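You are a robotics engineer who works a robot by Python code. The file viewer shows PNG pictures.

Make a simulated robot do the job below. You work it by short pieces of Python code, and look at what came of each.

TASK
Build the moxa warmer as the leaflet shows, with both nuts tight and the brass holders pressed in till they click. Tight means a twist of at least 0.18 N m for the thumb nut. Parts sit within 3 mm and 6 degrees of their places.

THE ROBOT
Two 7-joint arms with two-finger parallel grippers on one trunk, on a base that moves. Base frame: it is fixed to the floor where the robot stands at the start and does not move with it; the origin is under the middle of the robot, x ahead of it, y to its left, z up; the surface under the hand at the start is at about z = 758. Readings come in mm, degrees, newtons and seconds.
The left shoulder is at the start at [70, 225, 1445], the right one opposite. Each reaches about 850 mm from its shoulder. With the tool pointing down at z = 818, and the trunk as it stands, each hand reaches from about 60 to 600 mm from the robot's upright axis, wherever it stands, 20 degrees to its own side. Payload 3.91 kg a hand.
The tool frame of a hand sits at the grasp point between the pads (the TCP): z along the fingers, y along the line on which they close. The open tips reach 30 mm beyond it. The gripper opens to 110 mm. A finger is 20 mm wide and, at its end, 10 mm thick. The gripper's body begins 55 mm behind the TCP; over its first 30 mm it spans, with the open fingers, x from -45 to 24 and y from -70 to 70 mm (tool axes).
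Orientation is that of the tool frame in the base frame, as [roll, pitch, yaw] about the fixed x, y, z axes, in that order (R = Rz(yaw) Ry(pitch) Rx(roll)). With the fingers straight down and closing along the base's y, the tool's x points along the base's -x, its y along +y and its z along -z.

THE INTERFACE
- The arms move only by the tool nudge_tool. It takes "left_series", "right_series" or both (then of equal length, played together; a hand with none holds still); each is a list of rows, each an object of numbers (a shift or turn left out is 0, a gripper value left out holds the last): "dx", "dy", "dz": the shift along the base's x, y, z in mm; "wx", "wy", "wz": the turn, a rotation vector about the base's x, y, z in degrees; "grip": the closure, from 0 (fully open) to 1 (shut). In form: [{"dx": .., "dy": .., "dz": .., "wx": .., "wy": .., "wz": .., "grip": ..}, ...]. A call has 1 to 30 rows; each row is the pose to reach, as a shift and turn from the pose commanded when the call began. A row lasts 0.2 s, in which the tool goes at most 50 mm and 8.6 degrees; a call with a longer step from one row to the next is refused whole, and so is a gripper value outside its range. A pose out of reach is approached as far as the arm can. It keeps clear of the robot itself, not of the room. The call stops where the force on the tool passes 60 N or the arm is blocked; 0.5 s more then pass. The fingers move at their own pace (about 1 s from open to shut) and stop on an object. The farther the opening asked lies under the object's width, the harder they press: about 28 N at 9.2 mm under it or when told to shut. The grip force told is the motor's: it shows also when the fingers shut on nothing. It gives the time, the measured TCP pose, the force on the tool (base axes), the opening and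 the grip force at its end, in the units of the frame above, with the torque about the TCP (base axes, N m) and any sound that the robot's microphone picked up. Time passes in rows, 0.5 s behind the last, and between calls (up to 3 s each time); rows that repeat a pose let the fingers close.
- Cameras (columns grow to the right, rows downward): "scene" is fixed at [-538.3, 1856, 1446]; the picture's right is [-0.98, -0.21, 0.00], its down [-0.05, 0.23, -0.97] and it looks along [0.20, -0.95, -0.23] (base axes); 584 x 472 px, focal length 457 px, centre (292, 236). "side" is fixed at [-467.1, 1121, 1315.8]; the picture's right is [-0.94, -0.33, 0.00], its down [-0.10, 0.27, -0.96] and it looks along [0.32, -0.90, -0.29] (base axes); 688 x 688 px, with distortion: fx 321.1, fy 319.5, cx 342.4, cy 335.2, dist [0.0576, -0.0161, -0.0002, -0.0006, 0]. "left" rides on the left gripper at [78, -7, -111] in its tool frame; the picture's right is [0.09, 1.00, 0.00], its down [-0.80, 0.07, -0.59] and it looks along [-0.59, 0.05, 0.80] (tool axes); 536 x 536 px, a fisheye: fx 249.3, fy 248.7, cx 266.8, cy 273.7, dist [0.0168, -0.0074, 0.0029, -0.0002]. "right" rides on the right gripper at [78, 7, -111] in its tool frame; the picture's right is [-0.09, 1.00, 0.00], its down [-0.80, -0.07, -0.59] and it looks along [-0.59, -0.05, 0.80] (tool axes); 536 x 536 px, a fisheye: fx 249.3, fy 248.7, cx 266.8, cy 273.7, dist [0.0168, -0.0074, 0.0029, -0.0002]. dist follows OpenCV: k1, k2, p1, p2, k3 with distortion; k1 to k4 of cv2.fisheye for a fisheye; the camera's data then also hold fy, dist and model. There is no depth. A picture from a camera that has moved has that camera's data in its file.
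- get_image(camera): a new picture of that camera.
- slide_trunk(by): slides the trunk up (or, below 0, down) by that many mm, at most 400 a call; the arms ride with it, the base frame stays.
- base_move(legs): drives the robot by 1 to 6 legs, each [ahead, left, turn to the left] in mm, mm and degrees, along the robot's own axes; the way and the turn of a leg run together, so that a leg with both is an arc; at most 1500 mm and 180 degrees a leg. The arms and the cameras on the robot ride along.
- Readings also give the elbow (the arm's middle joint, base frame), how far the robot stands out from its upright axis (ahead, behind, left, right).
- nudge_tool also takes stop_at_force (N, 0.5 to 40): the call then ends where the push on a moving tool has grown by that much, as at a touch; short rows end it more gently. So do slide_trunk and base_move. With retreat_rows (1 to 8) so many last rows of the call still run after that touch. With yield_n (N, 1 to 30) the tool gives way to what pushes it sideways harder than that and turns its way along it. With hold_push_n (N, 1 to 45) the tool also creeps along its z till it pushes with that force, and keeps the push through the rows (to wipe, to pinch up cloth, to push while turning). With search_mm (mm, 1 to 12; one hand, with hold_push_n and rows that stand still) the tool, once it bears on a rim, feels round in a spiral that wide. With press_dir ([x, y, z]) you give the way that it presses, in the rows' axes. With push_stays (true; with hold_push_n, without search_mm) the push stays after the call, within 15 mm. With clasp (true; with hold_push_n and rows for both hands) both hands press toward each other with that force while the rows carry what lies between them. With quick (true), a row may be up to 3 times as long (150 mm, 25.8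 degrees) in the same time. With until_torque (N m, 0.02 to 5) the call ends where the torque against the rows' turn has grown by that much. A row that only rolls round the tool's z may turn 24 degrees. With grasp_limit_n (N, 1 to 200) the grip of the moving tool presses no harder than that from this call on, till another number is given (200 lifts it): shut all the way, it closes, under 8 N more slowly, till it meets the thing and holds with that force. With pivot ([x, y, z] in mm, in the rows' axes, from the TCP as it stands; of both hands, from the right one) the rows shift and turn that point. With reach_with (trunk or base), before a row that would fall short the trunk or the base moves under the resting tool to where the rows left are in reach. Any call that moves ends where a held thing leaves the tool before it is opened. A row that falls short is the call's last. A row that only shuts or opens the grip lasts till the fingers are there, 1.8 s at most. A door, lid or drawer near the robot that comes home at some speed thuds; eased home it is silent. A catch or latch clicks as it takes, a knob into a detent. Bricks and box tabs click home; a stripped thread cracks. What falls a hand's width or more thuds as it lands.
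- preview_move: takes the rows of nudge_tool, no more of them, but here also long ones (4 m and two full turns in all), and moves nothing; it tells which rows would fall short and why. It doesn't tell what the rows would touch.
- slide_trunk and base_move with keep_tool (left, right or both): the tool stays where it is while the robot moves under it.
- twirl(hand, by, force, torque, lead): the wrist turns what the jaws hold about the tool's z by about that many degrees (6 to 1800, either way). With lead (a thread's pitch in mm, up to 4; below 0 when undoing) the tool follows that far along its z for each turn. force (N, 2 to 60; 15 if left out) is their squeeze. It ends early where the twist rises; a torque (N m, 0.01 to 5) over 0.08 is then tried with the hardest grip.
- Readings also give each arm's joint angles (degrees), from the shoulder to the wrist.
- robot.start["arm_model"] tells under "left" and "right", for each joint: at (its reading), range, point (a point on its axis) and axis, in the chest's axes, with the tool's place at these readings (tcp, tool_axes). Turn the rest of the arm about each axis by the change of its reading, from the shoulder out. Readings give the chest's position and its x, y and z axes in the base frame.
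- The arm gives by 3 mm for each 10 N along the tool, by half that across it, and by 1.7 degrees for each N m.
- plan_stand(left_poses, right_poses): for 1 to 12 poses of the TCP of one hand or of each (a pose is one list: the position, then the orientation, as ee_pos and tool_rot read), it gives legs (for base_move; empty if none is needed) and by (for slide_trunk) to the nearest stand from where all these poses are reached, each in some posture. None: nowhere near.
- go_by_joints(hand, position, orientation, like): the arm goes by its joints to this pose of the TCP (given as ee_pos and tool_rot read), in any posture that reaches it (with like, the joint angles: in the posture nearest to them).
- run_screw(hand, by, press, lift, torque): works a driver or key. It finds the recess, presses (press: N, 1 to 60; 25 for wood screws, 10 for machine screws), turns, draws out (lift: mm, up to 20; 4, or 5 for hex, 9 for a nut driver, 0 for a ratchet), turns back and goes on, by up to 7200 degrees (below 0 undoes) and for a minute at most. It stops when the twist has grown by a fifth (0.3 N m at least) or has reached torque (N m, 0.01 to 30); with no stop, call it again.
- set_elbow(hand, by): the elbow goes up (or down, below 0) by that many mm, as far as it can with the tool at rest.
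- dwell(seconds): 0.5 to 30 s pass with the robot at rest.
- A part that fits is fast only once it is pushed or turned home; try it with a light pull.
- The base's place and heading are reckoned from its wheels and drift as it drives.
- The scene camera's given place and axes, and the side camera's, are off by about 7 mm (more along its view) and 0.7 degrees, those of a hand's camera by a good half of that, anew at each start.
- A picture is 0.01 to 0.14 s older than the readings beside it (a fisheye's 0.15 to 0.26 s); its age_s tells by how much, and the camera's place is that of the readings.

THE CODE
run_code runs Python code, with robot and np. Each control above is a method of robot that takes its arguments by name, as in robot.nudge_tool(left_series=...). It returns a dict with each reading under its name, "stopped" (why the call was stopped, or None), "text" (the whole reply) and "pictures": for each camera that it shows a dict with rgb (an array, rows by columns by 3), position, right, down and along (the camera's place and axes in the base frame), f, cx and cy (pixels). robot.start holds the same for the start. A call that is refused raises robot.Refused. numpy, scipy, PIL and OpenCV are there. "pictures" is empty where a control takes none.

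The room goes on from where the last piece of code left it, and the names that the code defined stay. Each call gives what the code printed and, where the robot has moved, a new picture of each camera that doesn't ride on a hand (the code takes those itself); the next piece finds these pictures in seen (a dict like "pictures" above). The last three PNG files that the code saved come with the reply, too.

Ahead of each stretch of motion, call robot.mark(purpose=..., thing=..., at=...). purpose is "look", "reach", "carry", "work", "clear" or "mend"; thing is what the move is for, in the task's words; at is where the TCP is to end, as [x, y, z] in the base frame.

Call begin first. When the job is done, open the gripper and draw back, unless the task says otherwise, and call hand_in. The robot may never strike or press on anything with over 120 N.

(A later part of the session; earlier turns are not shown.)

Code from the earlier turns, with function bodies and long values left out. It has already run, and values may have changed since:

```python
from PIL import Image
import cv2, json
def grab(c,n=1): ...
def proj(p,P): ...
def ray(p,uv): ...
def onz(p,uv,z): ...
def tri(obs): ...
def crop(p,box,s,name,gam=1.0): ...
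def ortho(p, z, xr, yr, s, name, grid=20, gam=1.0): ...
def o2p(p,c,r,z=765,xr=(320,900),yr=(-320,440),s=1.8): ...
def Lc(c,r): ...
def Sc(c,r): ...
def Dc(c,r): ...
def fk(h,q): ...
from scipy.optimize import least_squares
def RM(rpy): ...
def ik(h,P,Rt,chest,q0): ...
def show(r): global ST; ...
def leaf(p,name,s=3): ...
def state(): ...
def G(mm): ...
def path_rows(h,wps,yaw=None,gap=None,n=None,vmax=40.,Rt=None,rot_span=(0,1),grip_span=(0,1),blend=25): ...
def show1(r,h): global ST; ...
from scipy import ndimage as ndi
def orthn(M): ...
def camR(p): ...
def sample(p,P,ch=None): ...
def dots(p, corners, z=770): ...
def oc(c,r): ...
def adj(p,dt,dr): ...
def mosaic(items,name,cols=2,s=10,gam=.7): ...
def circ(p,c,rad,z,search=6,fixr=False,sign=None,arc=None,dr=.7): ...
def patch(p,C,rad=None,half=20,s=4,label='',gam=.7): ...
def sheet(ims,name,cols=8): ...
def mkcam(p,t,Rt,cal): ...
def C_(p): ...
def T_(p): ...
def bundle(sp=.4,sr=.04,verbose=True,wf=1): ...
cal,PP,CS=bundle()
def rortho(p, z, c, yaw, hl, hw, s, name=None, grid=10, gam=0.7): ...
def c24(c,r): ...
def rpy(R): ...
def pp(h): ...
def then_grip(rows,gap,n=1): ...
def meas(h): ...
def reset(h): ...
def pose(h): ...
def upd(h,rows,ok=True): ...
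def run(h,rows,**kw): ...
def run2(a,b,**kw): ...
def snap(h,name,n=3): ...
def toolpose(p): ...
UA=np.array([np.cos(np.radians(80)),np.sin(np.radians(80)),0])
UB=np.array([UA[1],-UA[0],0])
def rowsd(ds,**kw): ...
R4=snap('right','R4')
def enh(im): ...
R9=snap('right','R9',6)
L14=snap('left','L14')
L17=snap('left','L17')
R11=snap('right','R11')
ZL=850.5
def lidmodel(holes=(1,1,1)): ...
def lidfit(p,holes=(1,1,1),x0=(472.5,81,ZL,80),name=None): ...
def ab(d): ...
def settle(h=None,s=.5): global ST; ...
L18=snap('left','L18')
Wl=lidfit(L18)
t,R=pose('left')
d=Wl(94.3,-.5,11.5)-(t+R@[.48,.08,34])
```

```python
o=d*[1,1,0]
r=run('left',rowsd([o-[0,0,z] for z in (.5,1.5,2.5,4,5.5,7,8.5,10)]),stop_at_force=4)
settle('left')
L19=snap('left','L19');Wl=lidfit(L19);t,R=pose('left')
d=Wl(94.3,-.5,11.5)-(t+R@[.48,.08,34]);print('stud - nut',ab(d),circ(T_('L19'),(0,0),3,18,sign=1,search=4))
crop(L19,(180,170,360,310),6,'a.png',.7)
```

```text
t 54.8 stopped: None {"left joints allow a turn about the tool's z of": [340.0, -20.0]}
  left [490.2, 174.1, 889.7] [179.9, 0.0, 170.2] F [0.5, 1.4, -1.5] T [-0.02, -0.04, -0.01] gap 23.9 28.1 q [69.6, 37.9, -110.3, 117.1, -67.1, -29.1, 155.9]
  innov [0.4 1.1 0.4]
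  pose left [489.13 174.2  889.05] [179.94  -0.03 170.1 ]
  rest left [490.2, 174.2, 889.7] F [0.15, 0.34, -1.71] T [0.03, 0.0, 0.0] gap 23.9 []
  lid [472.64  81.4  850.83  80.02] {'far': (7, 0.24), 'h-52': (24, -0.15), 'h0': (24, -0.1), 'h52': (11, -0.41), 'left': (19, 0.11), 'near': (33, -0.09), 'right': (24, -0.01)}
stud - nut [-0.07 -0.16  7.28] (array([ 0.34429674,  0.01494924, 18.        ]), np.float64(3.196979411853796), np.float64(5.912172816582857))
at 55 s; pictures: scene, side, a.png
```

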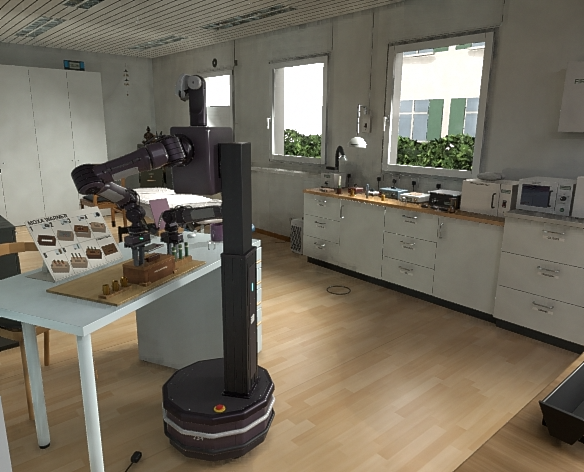

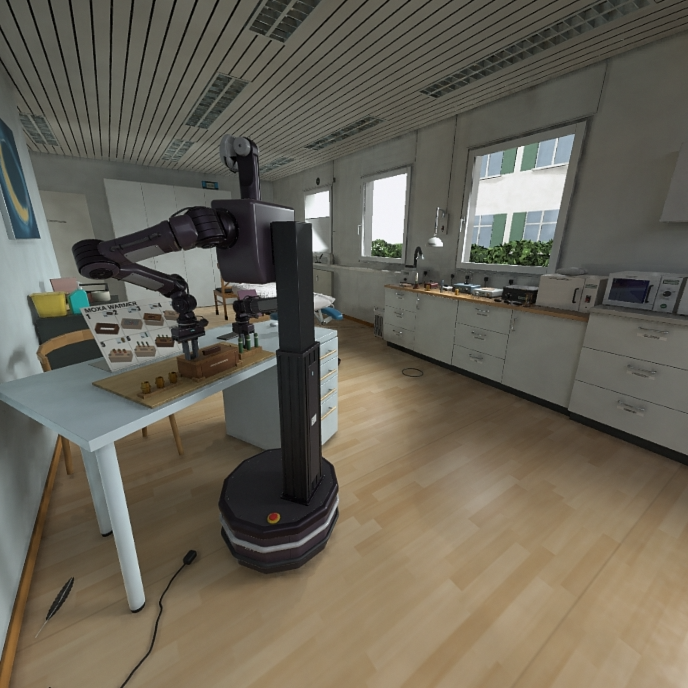

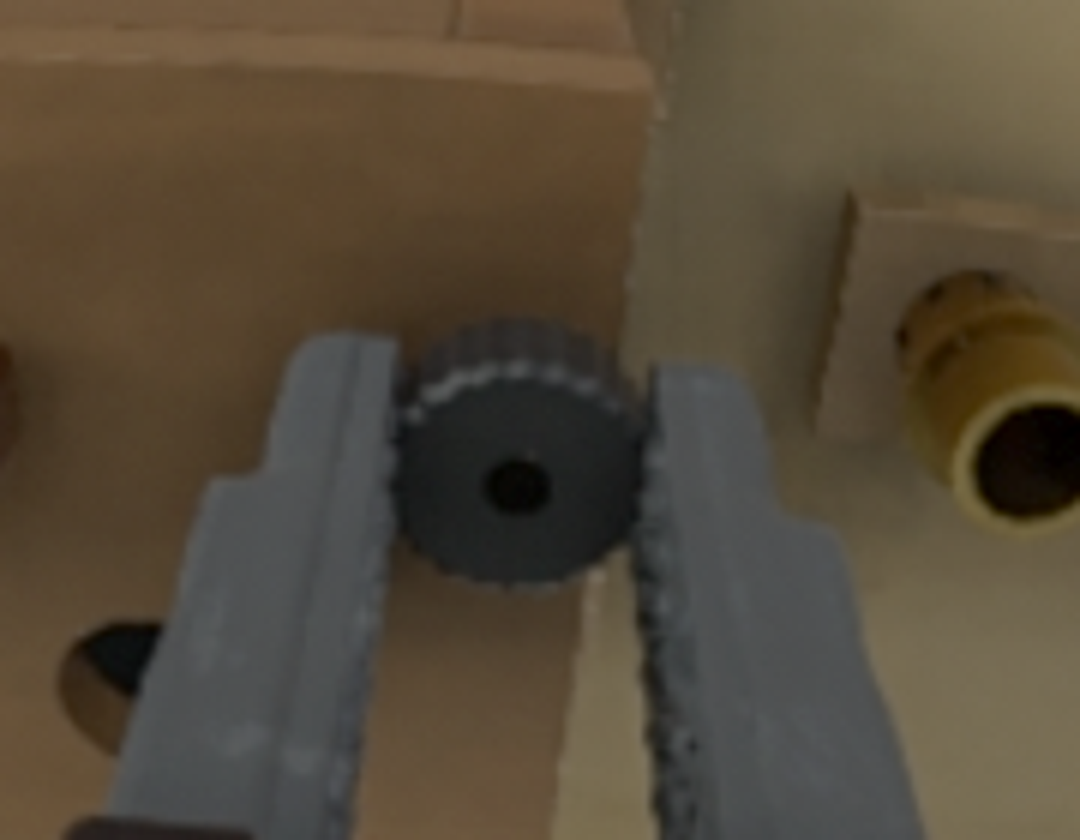

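```python
robot.mark(purpose='work',thing='left thumb nut',at=[489,174,885])
r=run('left',rowsd([[0,0,-z] for z in (1,2,3,4,5)]),stop_at_force=5)
settle('left')
L19=snap('left','L19');Wl=lidfit(L19);t,R=pose('left')
d=Wl(94.3,-.5,11.5)-(t+R@[.48,.08,34]);print('stud - nut',ab(d),circ(T_('L19'),(0,0),3,18,sign=1,search=4))
D=grab('side',6);S=grab('scene',6)
u=proj(D,[489,174,860]).astype(int);v=proj(S,[489,174,860]).astype(int)
mosaic([(D,(u[0]-20,u[1]-20),(40,40)),(S,(v[0]-20,v[1]-20),(40,40))],'a.png',s=15)
```

```text
t 56.4 stopped: stopped in row 3 (left hand): the force on the tool changed by as much as was asked; the commanded pose now lies on the row's line, as far along as the tool got {"left joints allow a turn about the tool's z of": [340.0, -20.0], 'stopped in row 3 (left hand)': "the force on the tool changed by as much as was asked; the commanded pose now lies on the row's line, as far along as the tool got"}
  left [490.2, 174.1, 889.7] [-180.0, 0.0, 170.1] F [0.1, -0.1, -0.9] T [-0.03, 0.01, -0.03] gap 23.9 28.1 q [69.6, 37.9, -110.2, 117.1, -67.0, -29.2, 155.8]
  pose left [489.37 174.92 889.37] [179.98  -0.03 170.09]
  rest left [490.2, 174.1, 889.7] F [0.27, 0.25, -1.47] T [0.01, 0.01, -0.01] gap 23.9 []
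  lid [472.91  82.08 851.11  80.06] {'far': (7, 0.28), 'h-52': (24, -0.12), 'h0': (24, -0.06), 'h52': (11, -0.31), 'left': (19, 0.16), 'near': (33, -0.09), 'right': (24, 0.02)}
stud - nut [-0.08 -0.2   7.24] (array([ 0.33156551,  0.05282039, 18.        ]), np.float64(3.2174612381007943), np.float64(5.803475984282824))
at 57 s; pictures: scene, side, a.png
```

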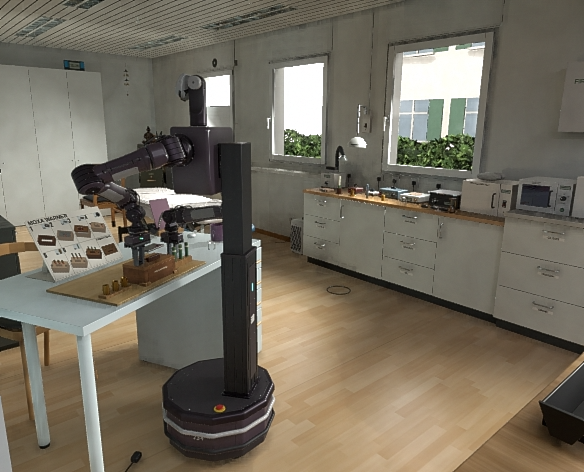

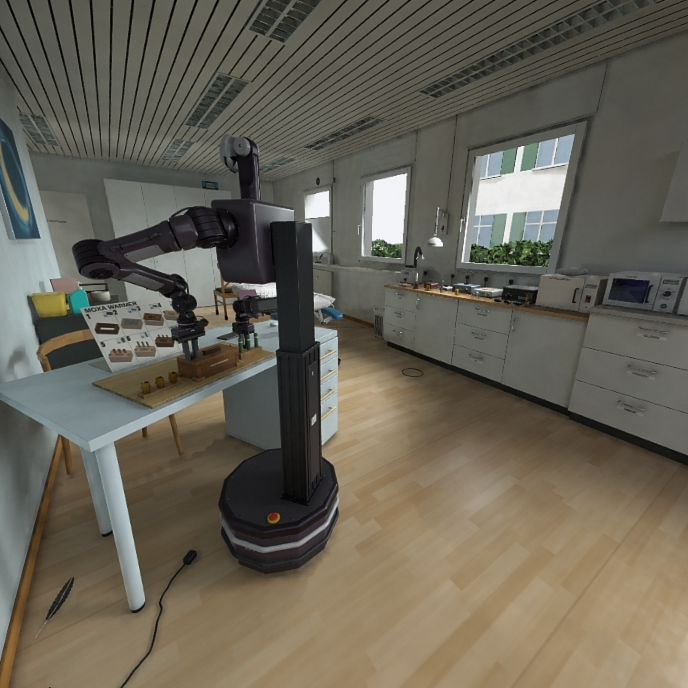

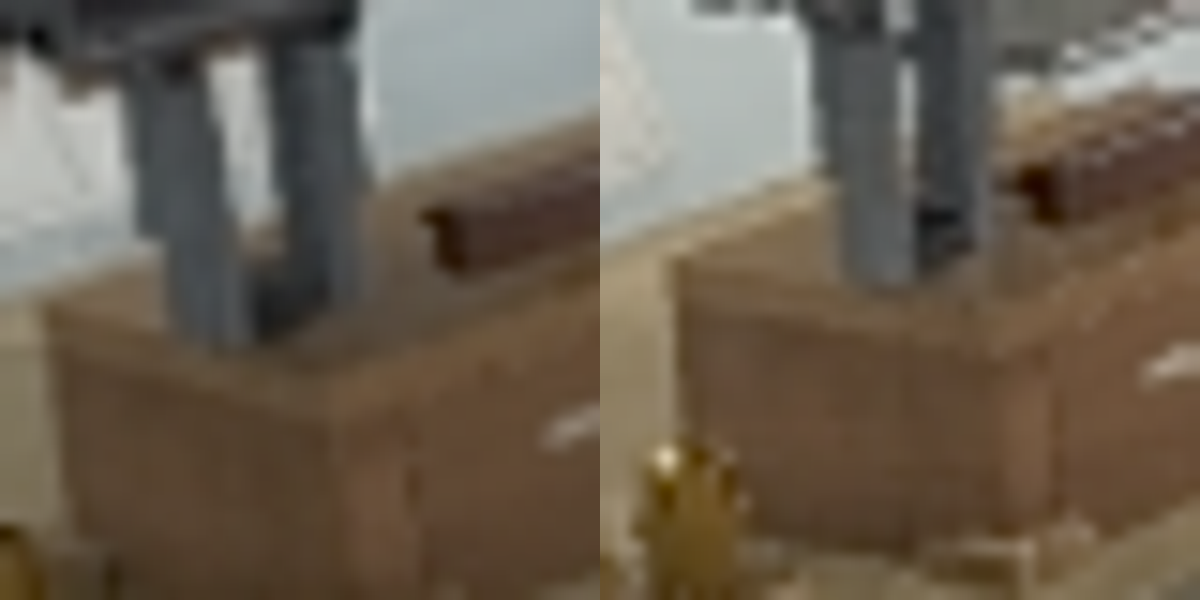

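```python
r=robot.twirl(hand='left',by=1800,lead=1.0,torque=0.26);show1(r,'left');reset('left');pp('left');print(r['text'].split('\n')[-3:])
settle('left')
L20=snap('left','L20');Wl=lidfit(L20);t,R=pose('left')
crop(L20,(0,0,536,400),2.4,'a.png',.7)
print(ab(Wl(94.3,-.5,0)-t))
```

```text
t 117.1 stopped: the twist at the wrist rose to the torque asked for {'left_mean force': [0.1, 0.11, 0.47], 'right_mean force': [0.14, 0.17, 0.81], 'fingers rolled': 1471.0, 'strokes': 10}
  left [488.8, 174.0, 884.6] [179.6, -0.4, -1.7] F [-0.2, 0.7, -0.6] T [-0.02, 0.0, 0.0] gap 38.1 0.0 q [48.8, 41.5, -87.0, 115.1, -78.3, -38.1, -23.6]
  pose left [488.76 174.97 884.46] [179.56  -0.36  -1.73]
['fingers rolled: 1471.0', 'strokes: 10', 'stopped: the twist at the wrist rose to the torque asked for']
  rest left [488.6, 173.9, 884.9] F [0.16, 0.26, 0.13] T [-0.03, -0.02, 0.02] gap 38.1 []
  lid [471.57  81.95 851.18  79.67] {'far': (33, 0.08), 'h-52': (7, 0.48), 'h0': (11, 0.02), 'h52': (24, -0.2), 'left': (18, 0.01), 'near': (11, -0.0), 'right': (7, -0.08)}
[ -0.29  -0.74 -33.28]
at 118 s; pictures: scene, side, a.png
```

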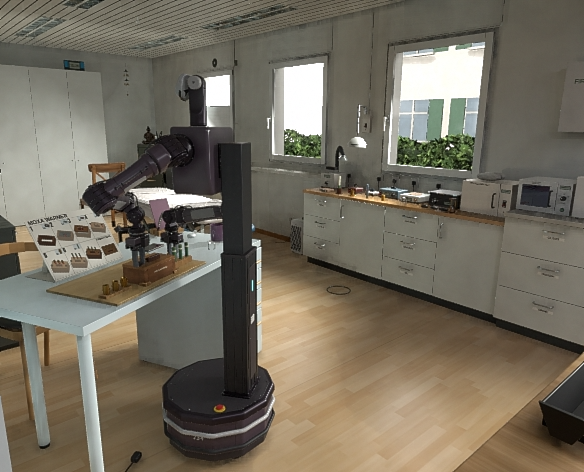

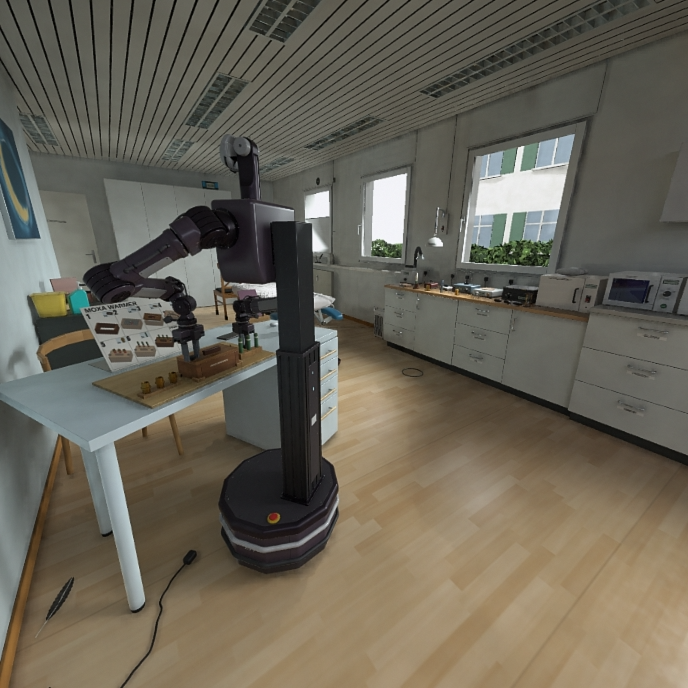

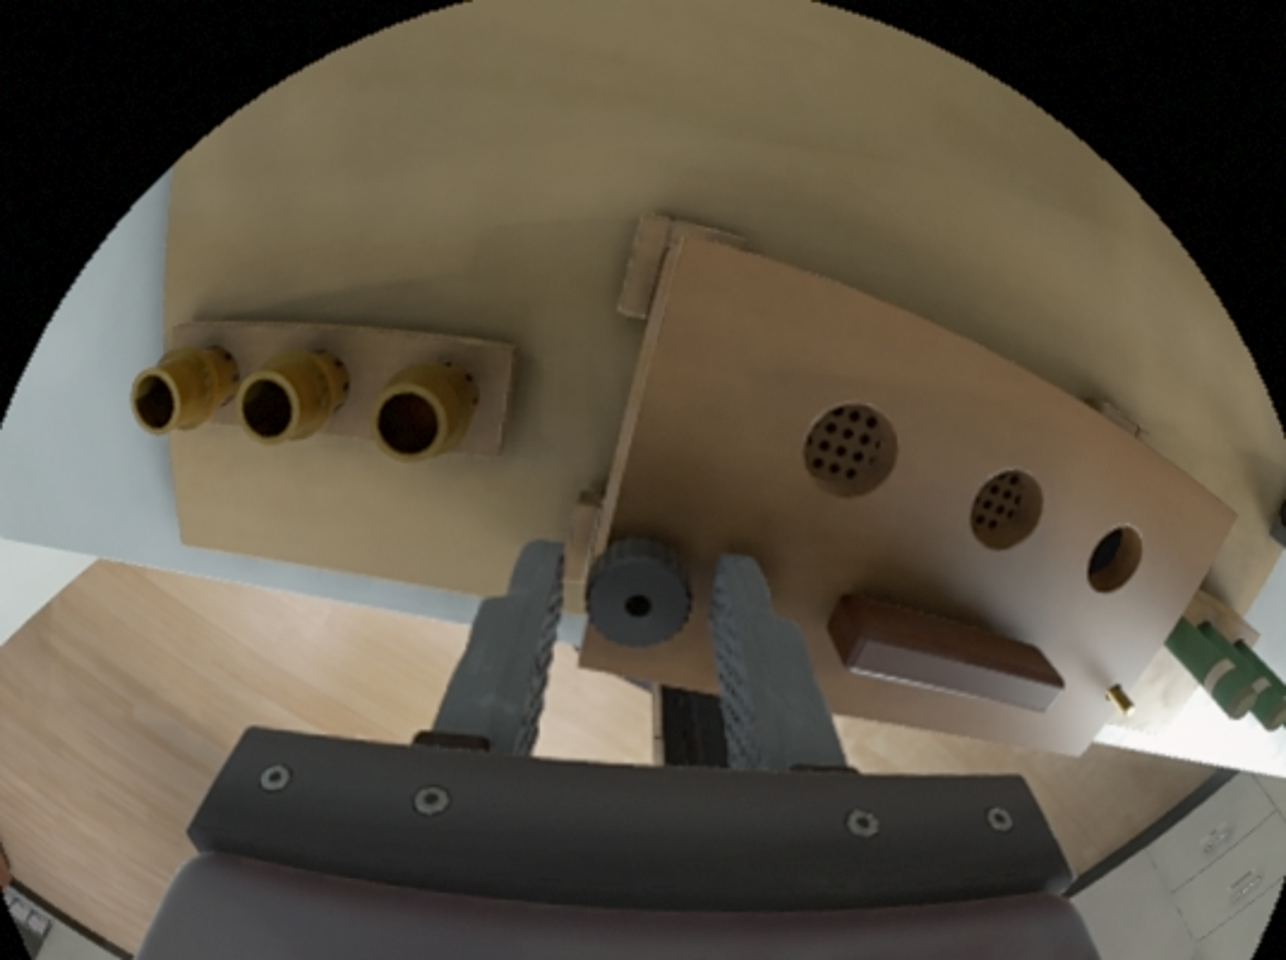

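```python
c=circ(L20,Wl(94.3,-.5),3.1,Wl(0,0)[2]+16,sign=1,search=4);print('nut top vs stud axis',ab(c[0]-Wl(94.3,-.5)))
def vert(p,c,zr,half=25,s=8,gam=.7):
    v=np.r_[c[:2],0]-np.r_[p['position'][:2],0];v/=np.linalg.norm(v);u=np.array([v[1],-v[0],0])
    Z,A=np.meshgrid(zr[1]-np.arange(int((zr[1]-zr[0])*s))/s,-half+np.arange(2*half*s)/s,indexing='ij')
    uv=proj(p,np.r_[c[:2],0]+A[...,None]*u+Z[...,None]*[0,0,1]).astype(np.float32)
    im=cv2.remap(p['rgb'],uv[...,0],uv[...,1],cv2.INTER_CUBIC);im=(255*(im/255.)**gam).astype(np.uint8);ov=im.copy()
    for z in range(int(zr[0]),int(zr[1]),5): cv2.line(ov,(0,int((zr[1]-z)*s)),(im.shape[1],int((zr[1]-z)*s)),(0,255,255),1)
    for a in range(-half,half,5): cv2.line(ov,(int((a+half)*s),0),(int((a+half)*s),im.shape[0]),(0,255,255),1)
    im=cv2.addWeighted(im,.85,ov,.15,0)
    for z in range(int(zr[0]),int(zr[1]),5): cv2.putText(im,str(z),(0,int((zr[1]-z)*s)),0,.35,(255,255,255),1)
    return im
sheet([vert(C_('L3b'),PP['b2'],(755,840)),vert(C_('L6'),PP['b1'],(755,840)),vert(L19,PP['b3'],(755,840))],'a.png',3)
for k in('b1','b2','b3'):
    print(k,[ (circ(p,PP[k],9.8,818.4,sign=1)[0].round(1).tolist(),round(circ(p,PP[k],9.8,818.4,sign=1)[1],2)) for p in(L14,L19,L20)])
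    print(tri([(p,proj(p,circ(p,PP[k],9.8,818.4,sign=1)[0])) for p in(L14,L19,L20)]))
leaf(C_('L6'),'b.png',s=3)
sheet([vert(R4,np.array([452,-137]),(760,885),s=7),vert(R11,np.array([443.8,-185]),(760,885),s=7),vert(R4,np.array([461,-88]),(760,885),s=7)],'c.png',3)
```

```text
nut top vs stud axis [ 0.19  0.67 16.  ]
b1 [([522.0, 243.7, 818.4], np.float64(9.95)), ([522.9, 245.4, 818.4], np.float64(9.86)), ([520.4, 245.2, 818.4], np.float64(9.9))]
(array([521.3, 244.4, 821.1]), [[-0.2, -0.3], [-0.1, 0.0], [-0.3, -0.3]])
b2 [([530.8, 293.0, 818.4], np.float64(9.95)), ([531.7, 294.8, 818.4], np.float64(9.86)), ([529.1, 294.3, 818.4], np.float64(9.86))]
(array([529.9, 292.9, 821.1]), [[-0.2, -0.4], [-0.2, -0.0], [-0.5, -0.3]])
b3 [([539.4, 342.1, 818.4], np.float64(9.93)), ([540.4, 344.3, 818.4], np.float64(9.86)), ([537.8, 343.4, 818.4], np.float64(9.87))]
(array([538.4, 341.4, 821.1]), [[-0.1, -0.4], [-0.3, -0.0], [-0.5, -0.1]])
at 118 s; pictures: a.png, b.png, c.png
```

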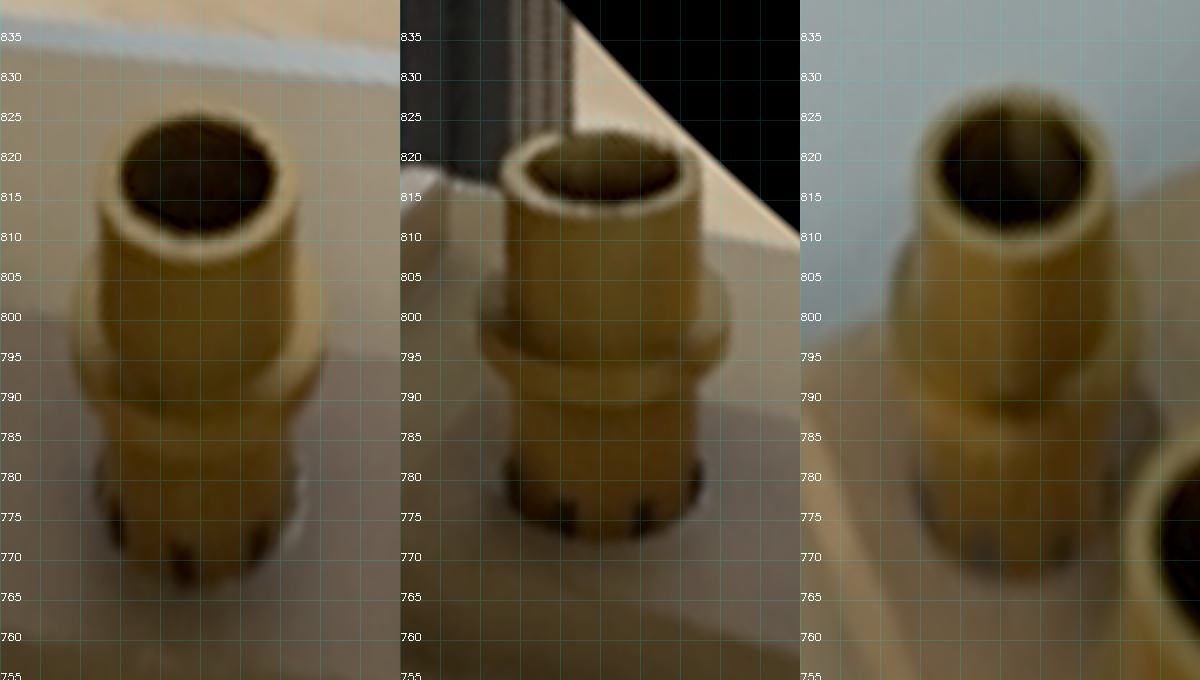

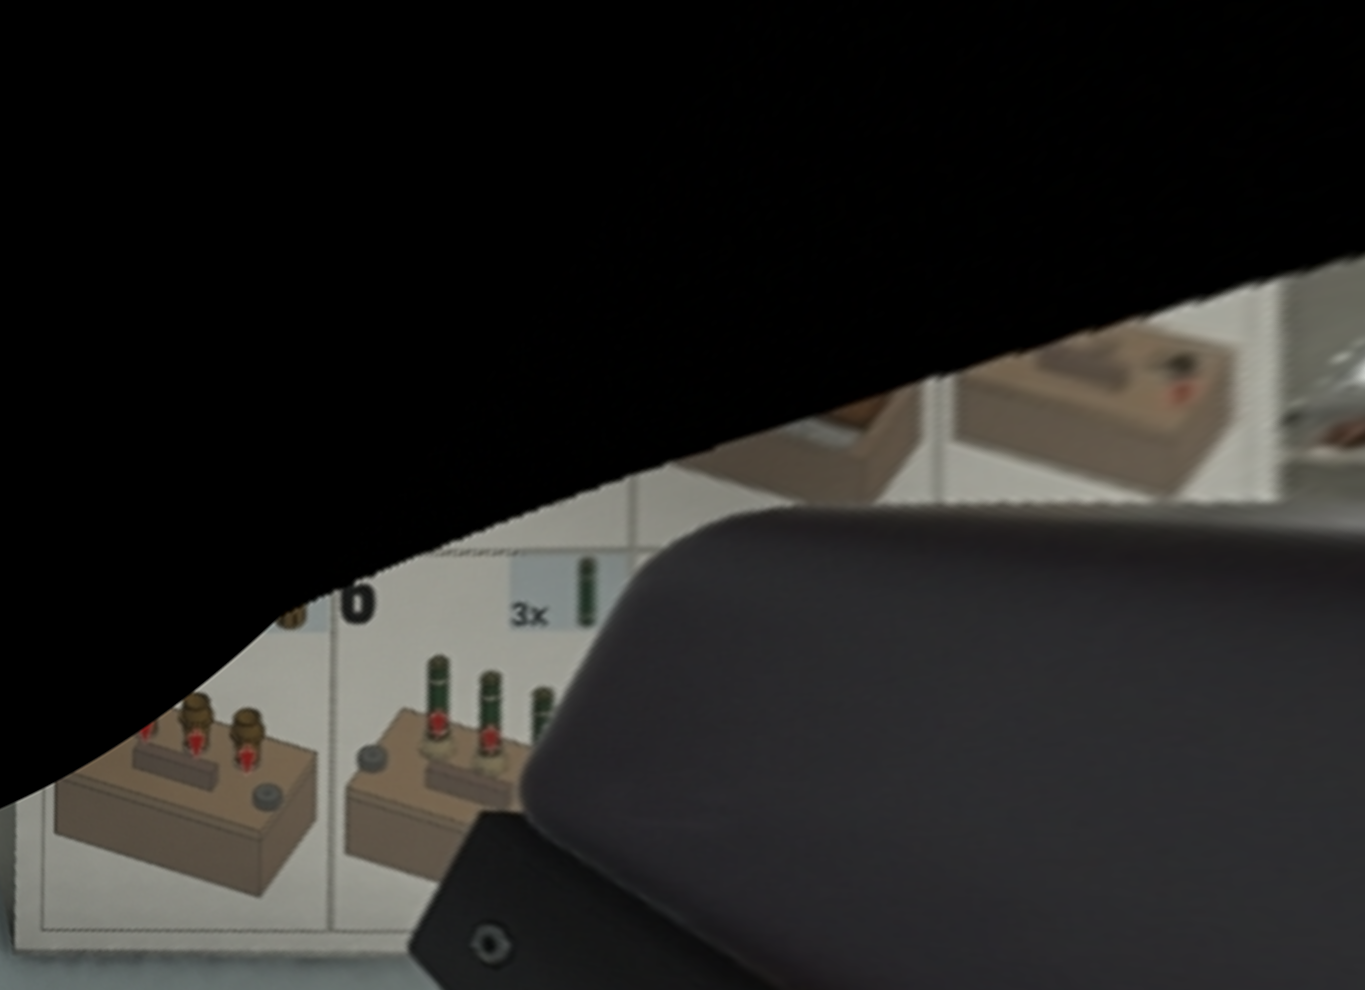

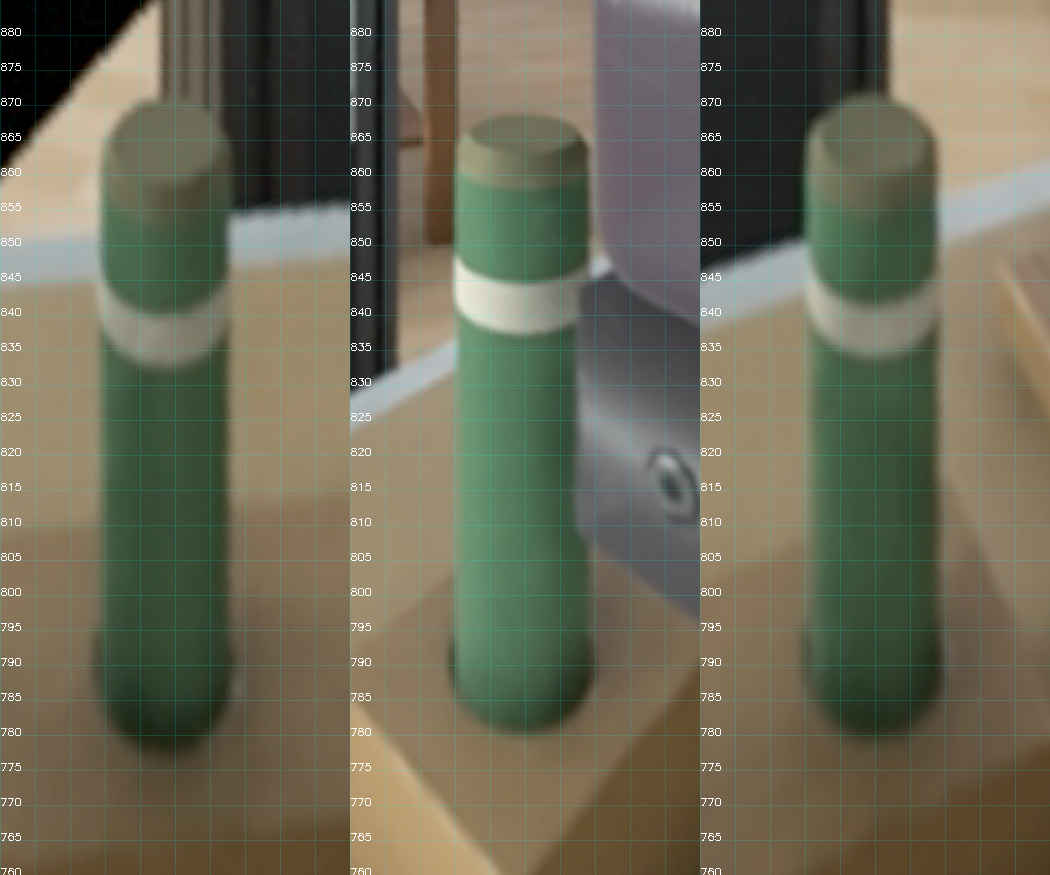

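```python
SRr=np.array([456.8,-12.4,0])
t,R=pose('right');d=SRr+[0,0,888]-t
base=[dict(dz=130.),dict(dx=d[0],dy=d[1],dz=130.),dict(dx=d[0],dy=d[1],dz=d[2])]
for ws in([30,60,90],[-20,-40,-60,-80,-100,-120,-140,-170]):
    print(robot.preview_move(right_series=base+[dict(base[-1],wz=w) for w in ws])['text'])
```

```text
every row is in reach
right hand would fall short: row 8, 9, 10, 11 (row 8: joint 5, 7 at its end (1 is at the shoulder); short by 2.0 mm and 20.0 degrees; another posture of the arm reaches the last pose; with reach_with the robot looks for a place from which the rows are in reach)
at 118 s; pictures: scene, side
```

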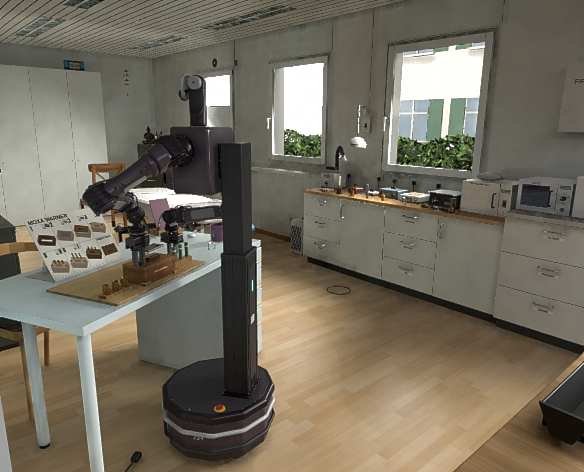

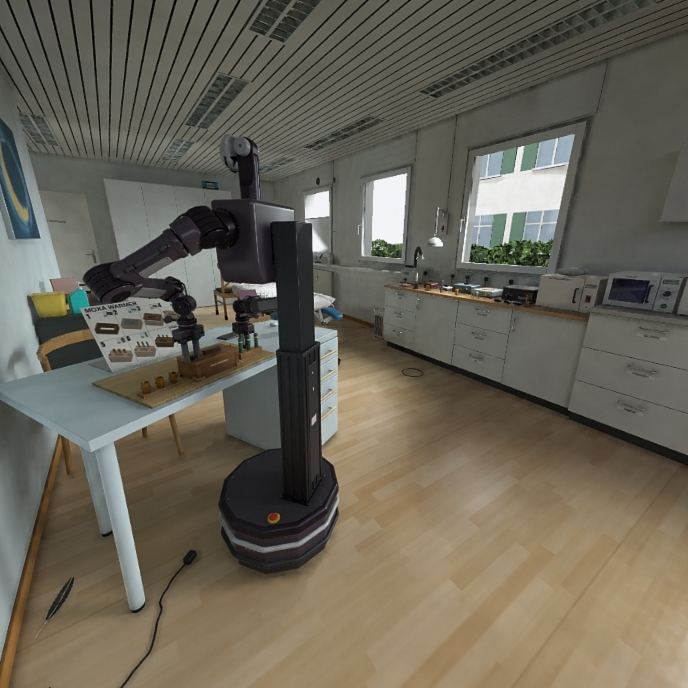

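```python
B1=np.array([521.3,245.0,0]);B2=np.array([530,294.2,0]);B3=np.array([538.7,343.4,0])
b=path_rows('right',[[537,-212,935],SRr+[0,0,935],SRr+[0,0,908]],-5,blend=40,vmax=32,rot_span=(.2,.95))
a=path_rows('left',[[489,176,920],B1+[0,0,915],B1+[0,0,868]],-10,38,n=len(b),blend=20)
print(len(a),len(b),robot.preview_move(left_series=a,right_series=b)['text'])
robot.mark(purpose='carry',thing='right thumb nut',at=list(SRr+[0,0,889]))
r=run2(a,b);settle('right')
R12=snap('right','R12');L21=snap('left','L21');Wl=lidfit(R12,name='a.png');t,R=pose('right')
c=circ(T_('R12'),(0,0),3,18,sign=1,search=4);print(c);no=np.r_[c[0][:2],34]
d=Wl(-95.4,.2,11.5)-(t+R@no);print('stud - nut',ab(d))
crop(L21,(0,0,536,400),2.4,'b.png',.7)
```

```text
21 21 every row is in reach
t 122.7 stopped: None {"left joints allow a turn about the tool's z of": [140.0, -220.0], "right joints allow a turn about the tool's z of": [110.0, -70.0]}
  left [522.7, 244.0, 868.6] [179.8, -0.3, -9.5] F [0.7, 0.6, -0.9] T [0.0, -0.01, 0.0] gap 38.1 0.0 q [62.3, 51.6, -102.4, 112.3, -63.0, -28.5, -44.3]
  innov [ 0.6 -0.5  0.6]
  pose left [521.67 244.68 868.35] [179.91  -0.14  -9.73]
t 122.7 stopped: None {"left joints allow a turn about the tool's z of": [140.0, -220.0], "right joints allow a turn about the tool's z of": [110.0, -70.0]}
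  right [458.4, -12.2, 907.7] [179.8, 0.4, -5.2] F [0.1, 0.8, -0.2] T [-0.02, -0.02, 0.01] gap 23.1 28.3 q [-24.1, 7.2, -26.8, 123.0, -28.6, -99.6, -118.9]
  innov [ 1.2  0.  -0.3]
  pose right [457.46 -12.38 907.82] [179.9    0.22  -5.09]
  rest right [458.4, -12.2, 907.7] F [-0.18, -0.07, 0.03] T [0.03, 0.01, -0.02] gap 23.1 []
  lid [471.85  80.25 850.58  79.98] {'far': (33, 0.24), 'h-52': (22, 0.02), 'h0': (24, -0.05), 'h52': (24, -0.03), 'left': (16, -0.21), 'near': (24, 0.01), 'right': (18, 0.05)}
(array([ 0.64492659, -0.25136722, 18.        ]), np.float64(3.1357952090049075), np.float64(7.030421034339432))
stud - nut [ -1.91  -2.24 -11.74]
at 123 s; pictures: scene, side, a.png, b.png
```

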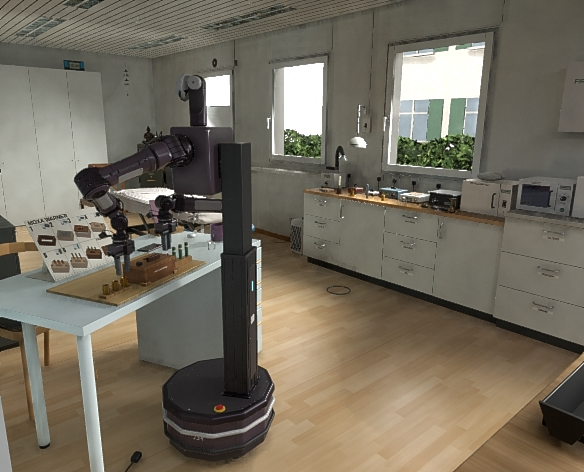

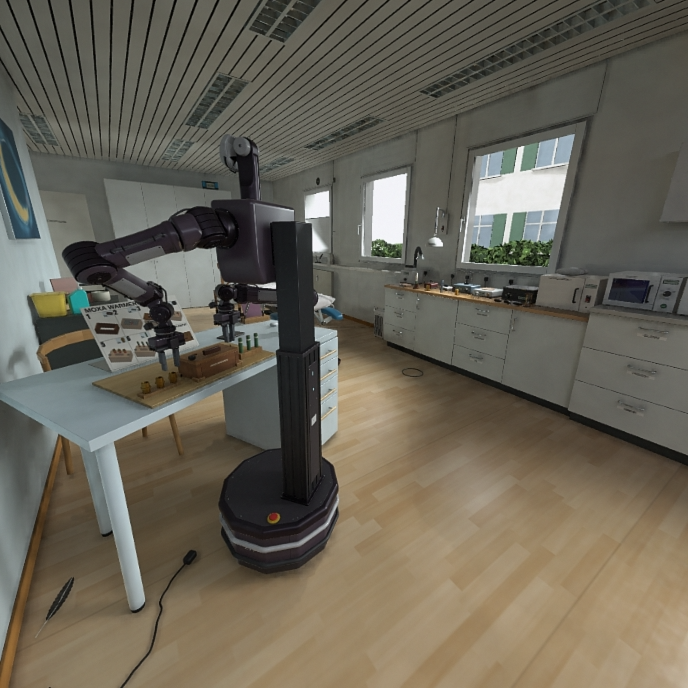

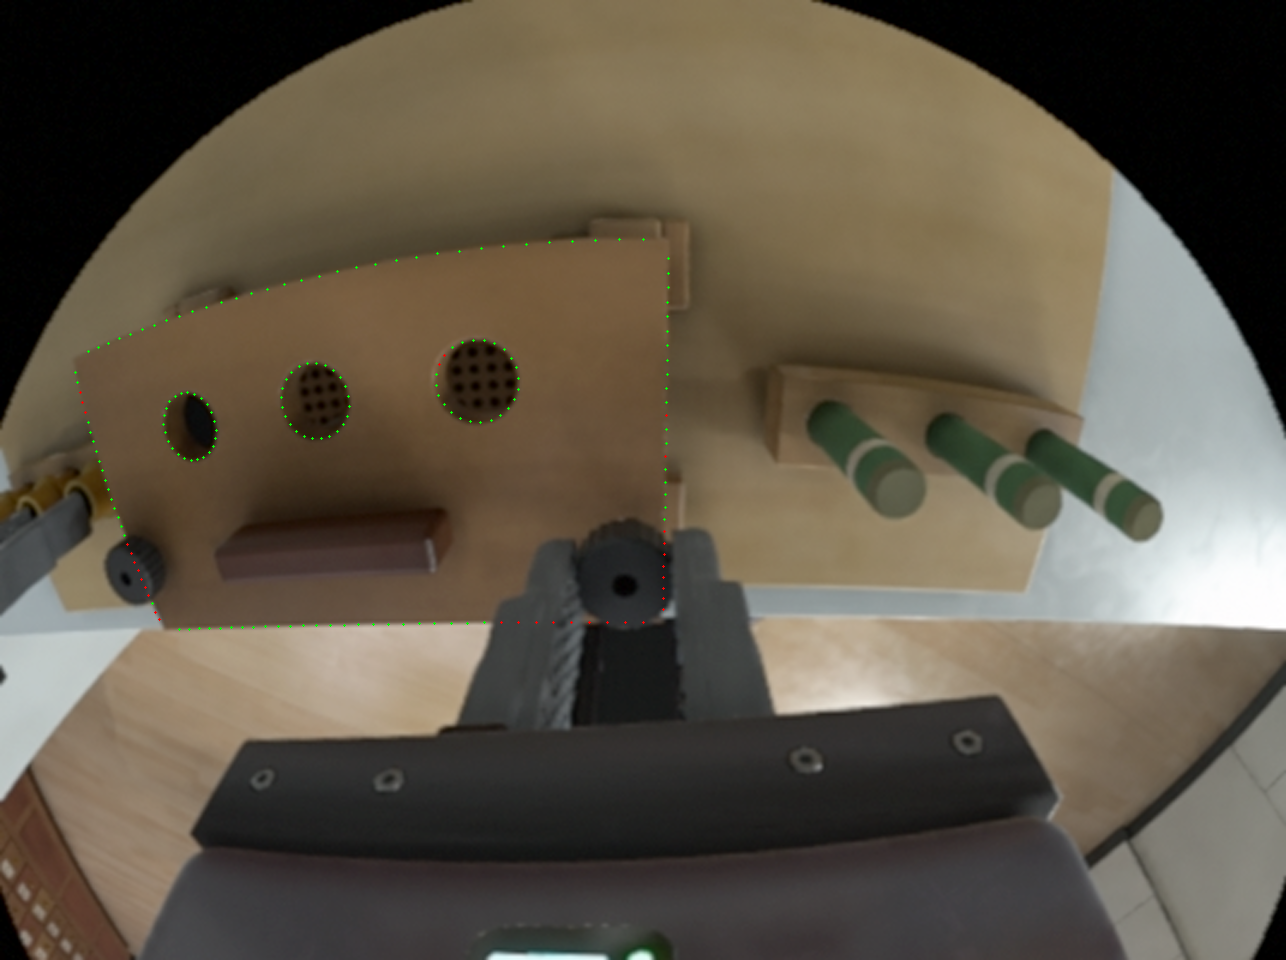

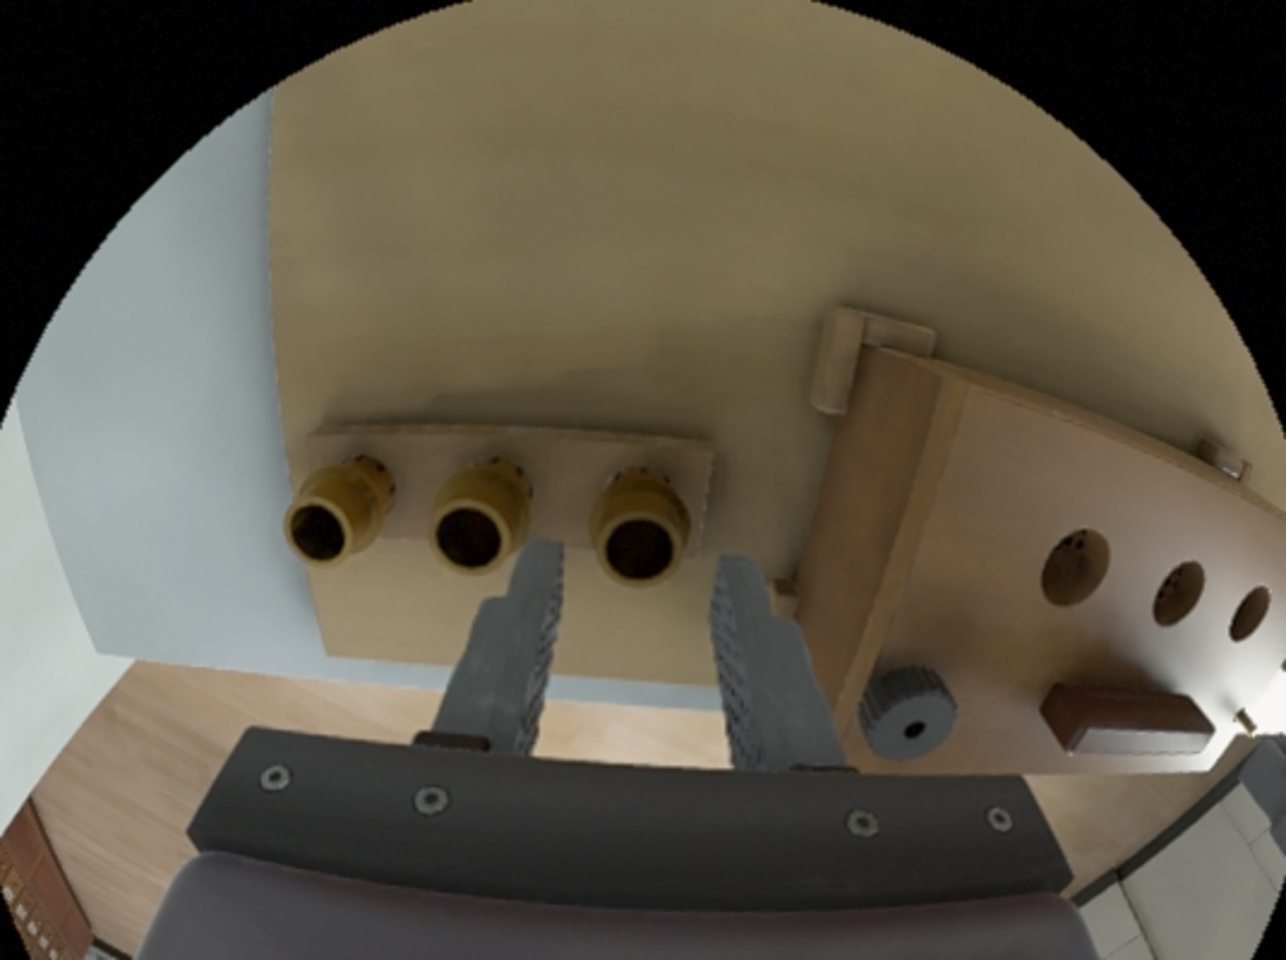

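```python
d=Wl(-95.4,.4,11.5)-(t+R@no)+[0,0,1.5]
r=run('right',rowsd([d*[.6,.6,.3],d*[1,1,.75],d]));settle()
R13=snap('right','R13');Wl=lidfit(R13);t,R=pose('right')
d=Wl(-95.4,.4,11.5)-(t+R@no);print('stud - nut',ab(d))
assert np.hypot(*d[:2])<2.5
o=d*[1,1,0]
r=run('right',rowsd([o-[0,0,z] for z in (.5,2,4,6,7.5,9,10,11,12)]),stop_at_force=5)
settle('right')
R13=snap('right','R13');Wl=lidfit(R13);t,R=pose('right')
d=Wl(-95.4,.4,11.5)-(t+R@no);print('stud - nut',ab(d),circ(T_('R13'),(0,0),3,18,sign=1,search=4))
```

```text
t 124.3 stopped: None {"right joints allow a turn about the tool's z of": [110.0, -70.0]}
  right [455.1, -13.8, 898.3] [179.8, 0.4, -5.3] F [0.0, 0.0, 0.5] T [0.01, 0.02, -0.02] gap 23.1 27.9 q [-24.2, 8.5, -26.9, 121.8, -28.7, -97.7, -118.0]
  innov [-0.7 -0.4  0.4]
  pose right [454.84 -14.05 897.75] [179.87   0.29  -5.14]
  lid [471.26  80.36 850.52  79.98] {'far': (31, 0.21), 'h-52': (23, 0.14), 'h0': (24, -0.05), 'h52': (24, -0.03), 'left': (13, -0.42), 'near': (26, 0.0), 'right': (17, 0.14)}
stud - nut [ 0.21 -0.32 -1.73]
t 127.2 stopped: stopped in row 9 (right hand): the force on the tool changed by as much as was asked; the commanded pose now lies on the row's line, as far along as the tool got {"right joints allow a turn about the tool's z of": [120.0, -80.0], 'stopped in row 9 (right hand)': "the force on the tool changed by as much as was asked; the commanded pose now lies on the row's line, as far along as the tool got"}
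  right [453.7, -14.2, 887.0] [179.9, 0.3, -5.2] F [0.0, -0.5, 1.6] T [0.02, -0.02, -0.03] gap 23.1 27.7 q [-23.7, 9.4, -27.4, 120.4, -28.8, -96.0, -117.1]
  pose right [454.24 -14.07 887.75] [179.98   0.33  -5.21]
  rest right [453.7, -14.2, 887.0] F [-0.4, 1.87, 1.3] T [0.03, -0.01, -0.02] gap 23.1 []
  lid [470.78  79.42 850.14  80.09] {'far': (29, 0.21), 'h-52': (23, -0.07), 'h0': (24, -0.0), 'h52': (24, 0.0), 'left': (12, -0.32), 'near': (27, 0.1), 'right': (21, -0.01)}
stud - nut [-0.73  0.18  7.89] (array([ 0.65132416, -0.24638166, 18.        ]), np.float64(3.091331792223702), np.float64(7.508079369721241))
at 128 s; pictures: scene, side
```

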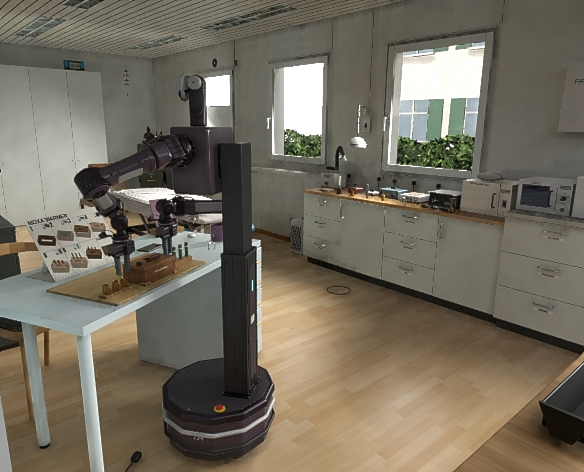

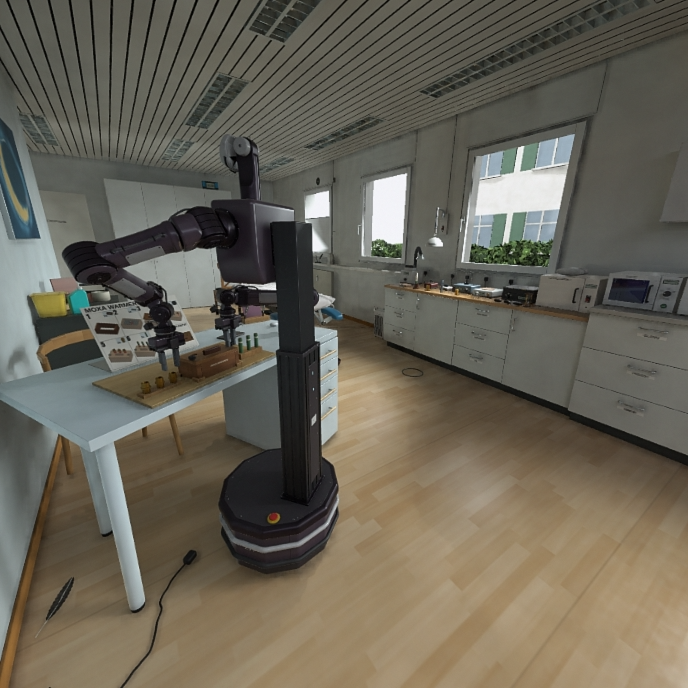

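```python
robot.mark(purpose='work',thing='right thumb nut',at=[454,-14,884])
r=robot.twirl(hand='right',by=1800,lead=1.0,torque=0.26);show1(r,'right');reset('right');pp('right');print(r['text'].split('\n')[-3:])
settle('right')
R14=snap('right','R14');Wl=lidfit(R14);t,R=pose('right')
crop(R14,(0,0,536,400),2.4,'a.png',.7)
print(ab(Wl(-95.4,.4,0)-t))
c=circ(R14,Wl(-95,.4),3.1,Wl(0,0)[2]+16,sign=1,search=4);print('nut top vs stud axis',ab(c[0]-Wl(-95,.4)))
```

```text
t 187.5 stopped: None {'left_mean force': [-0.11, -0.13, 0.18], 'right_mean force': [-0.27, 0.68, 0.44], 'fingers rolled': 1000.0, 'strokes': 12}
  right [457.2, -14.5, 887.2] [179.7, 0.3, -106.3] F [-0.1, -0.1, 0.8] T [0.02, 0.0, 0.04] gap 36.7 0.1 q [-22.2, 14.0, -33.3, 120.9, -9.6, -94.8, -28.2]
  pose right [456.29 -15.12 887.33] [ 179.73    0.33 -106.23]
['chest axes: [[1.0, 0.0069, -0.0023], [-0.0069, 1.0, -0.0008], [0.0023, 0.0008, 1.0]]', 'fingers rolled: 1000.0', 'strokes: 12']
  rest right [457.3, -14.4, 887.3] F [-0.05, 0.16, 0.6] T [-0.01, 0.04, -0.01] gap 36.7 []
  lid [477.51  81.59 844.54  80.11] {'far': (8, 0.02), 'h-52': (4, -0.0), 'right': (19, -0.01)}
[  3.53   4.69 -42.79]
nut top vs stud axis [ 1.22 -3.56 16.  ]
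at 188 s; pictures: scene, side, a.png
```

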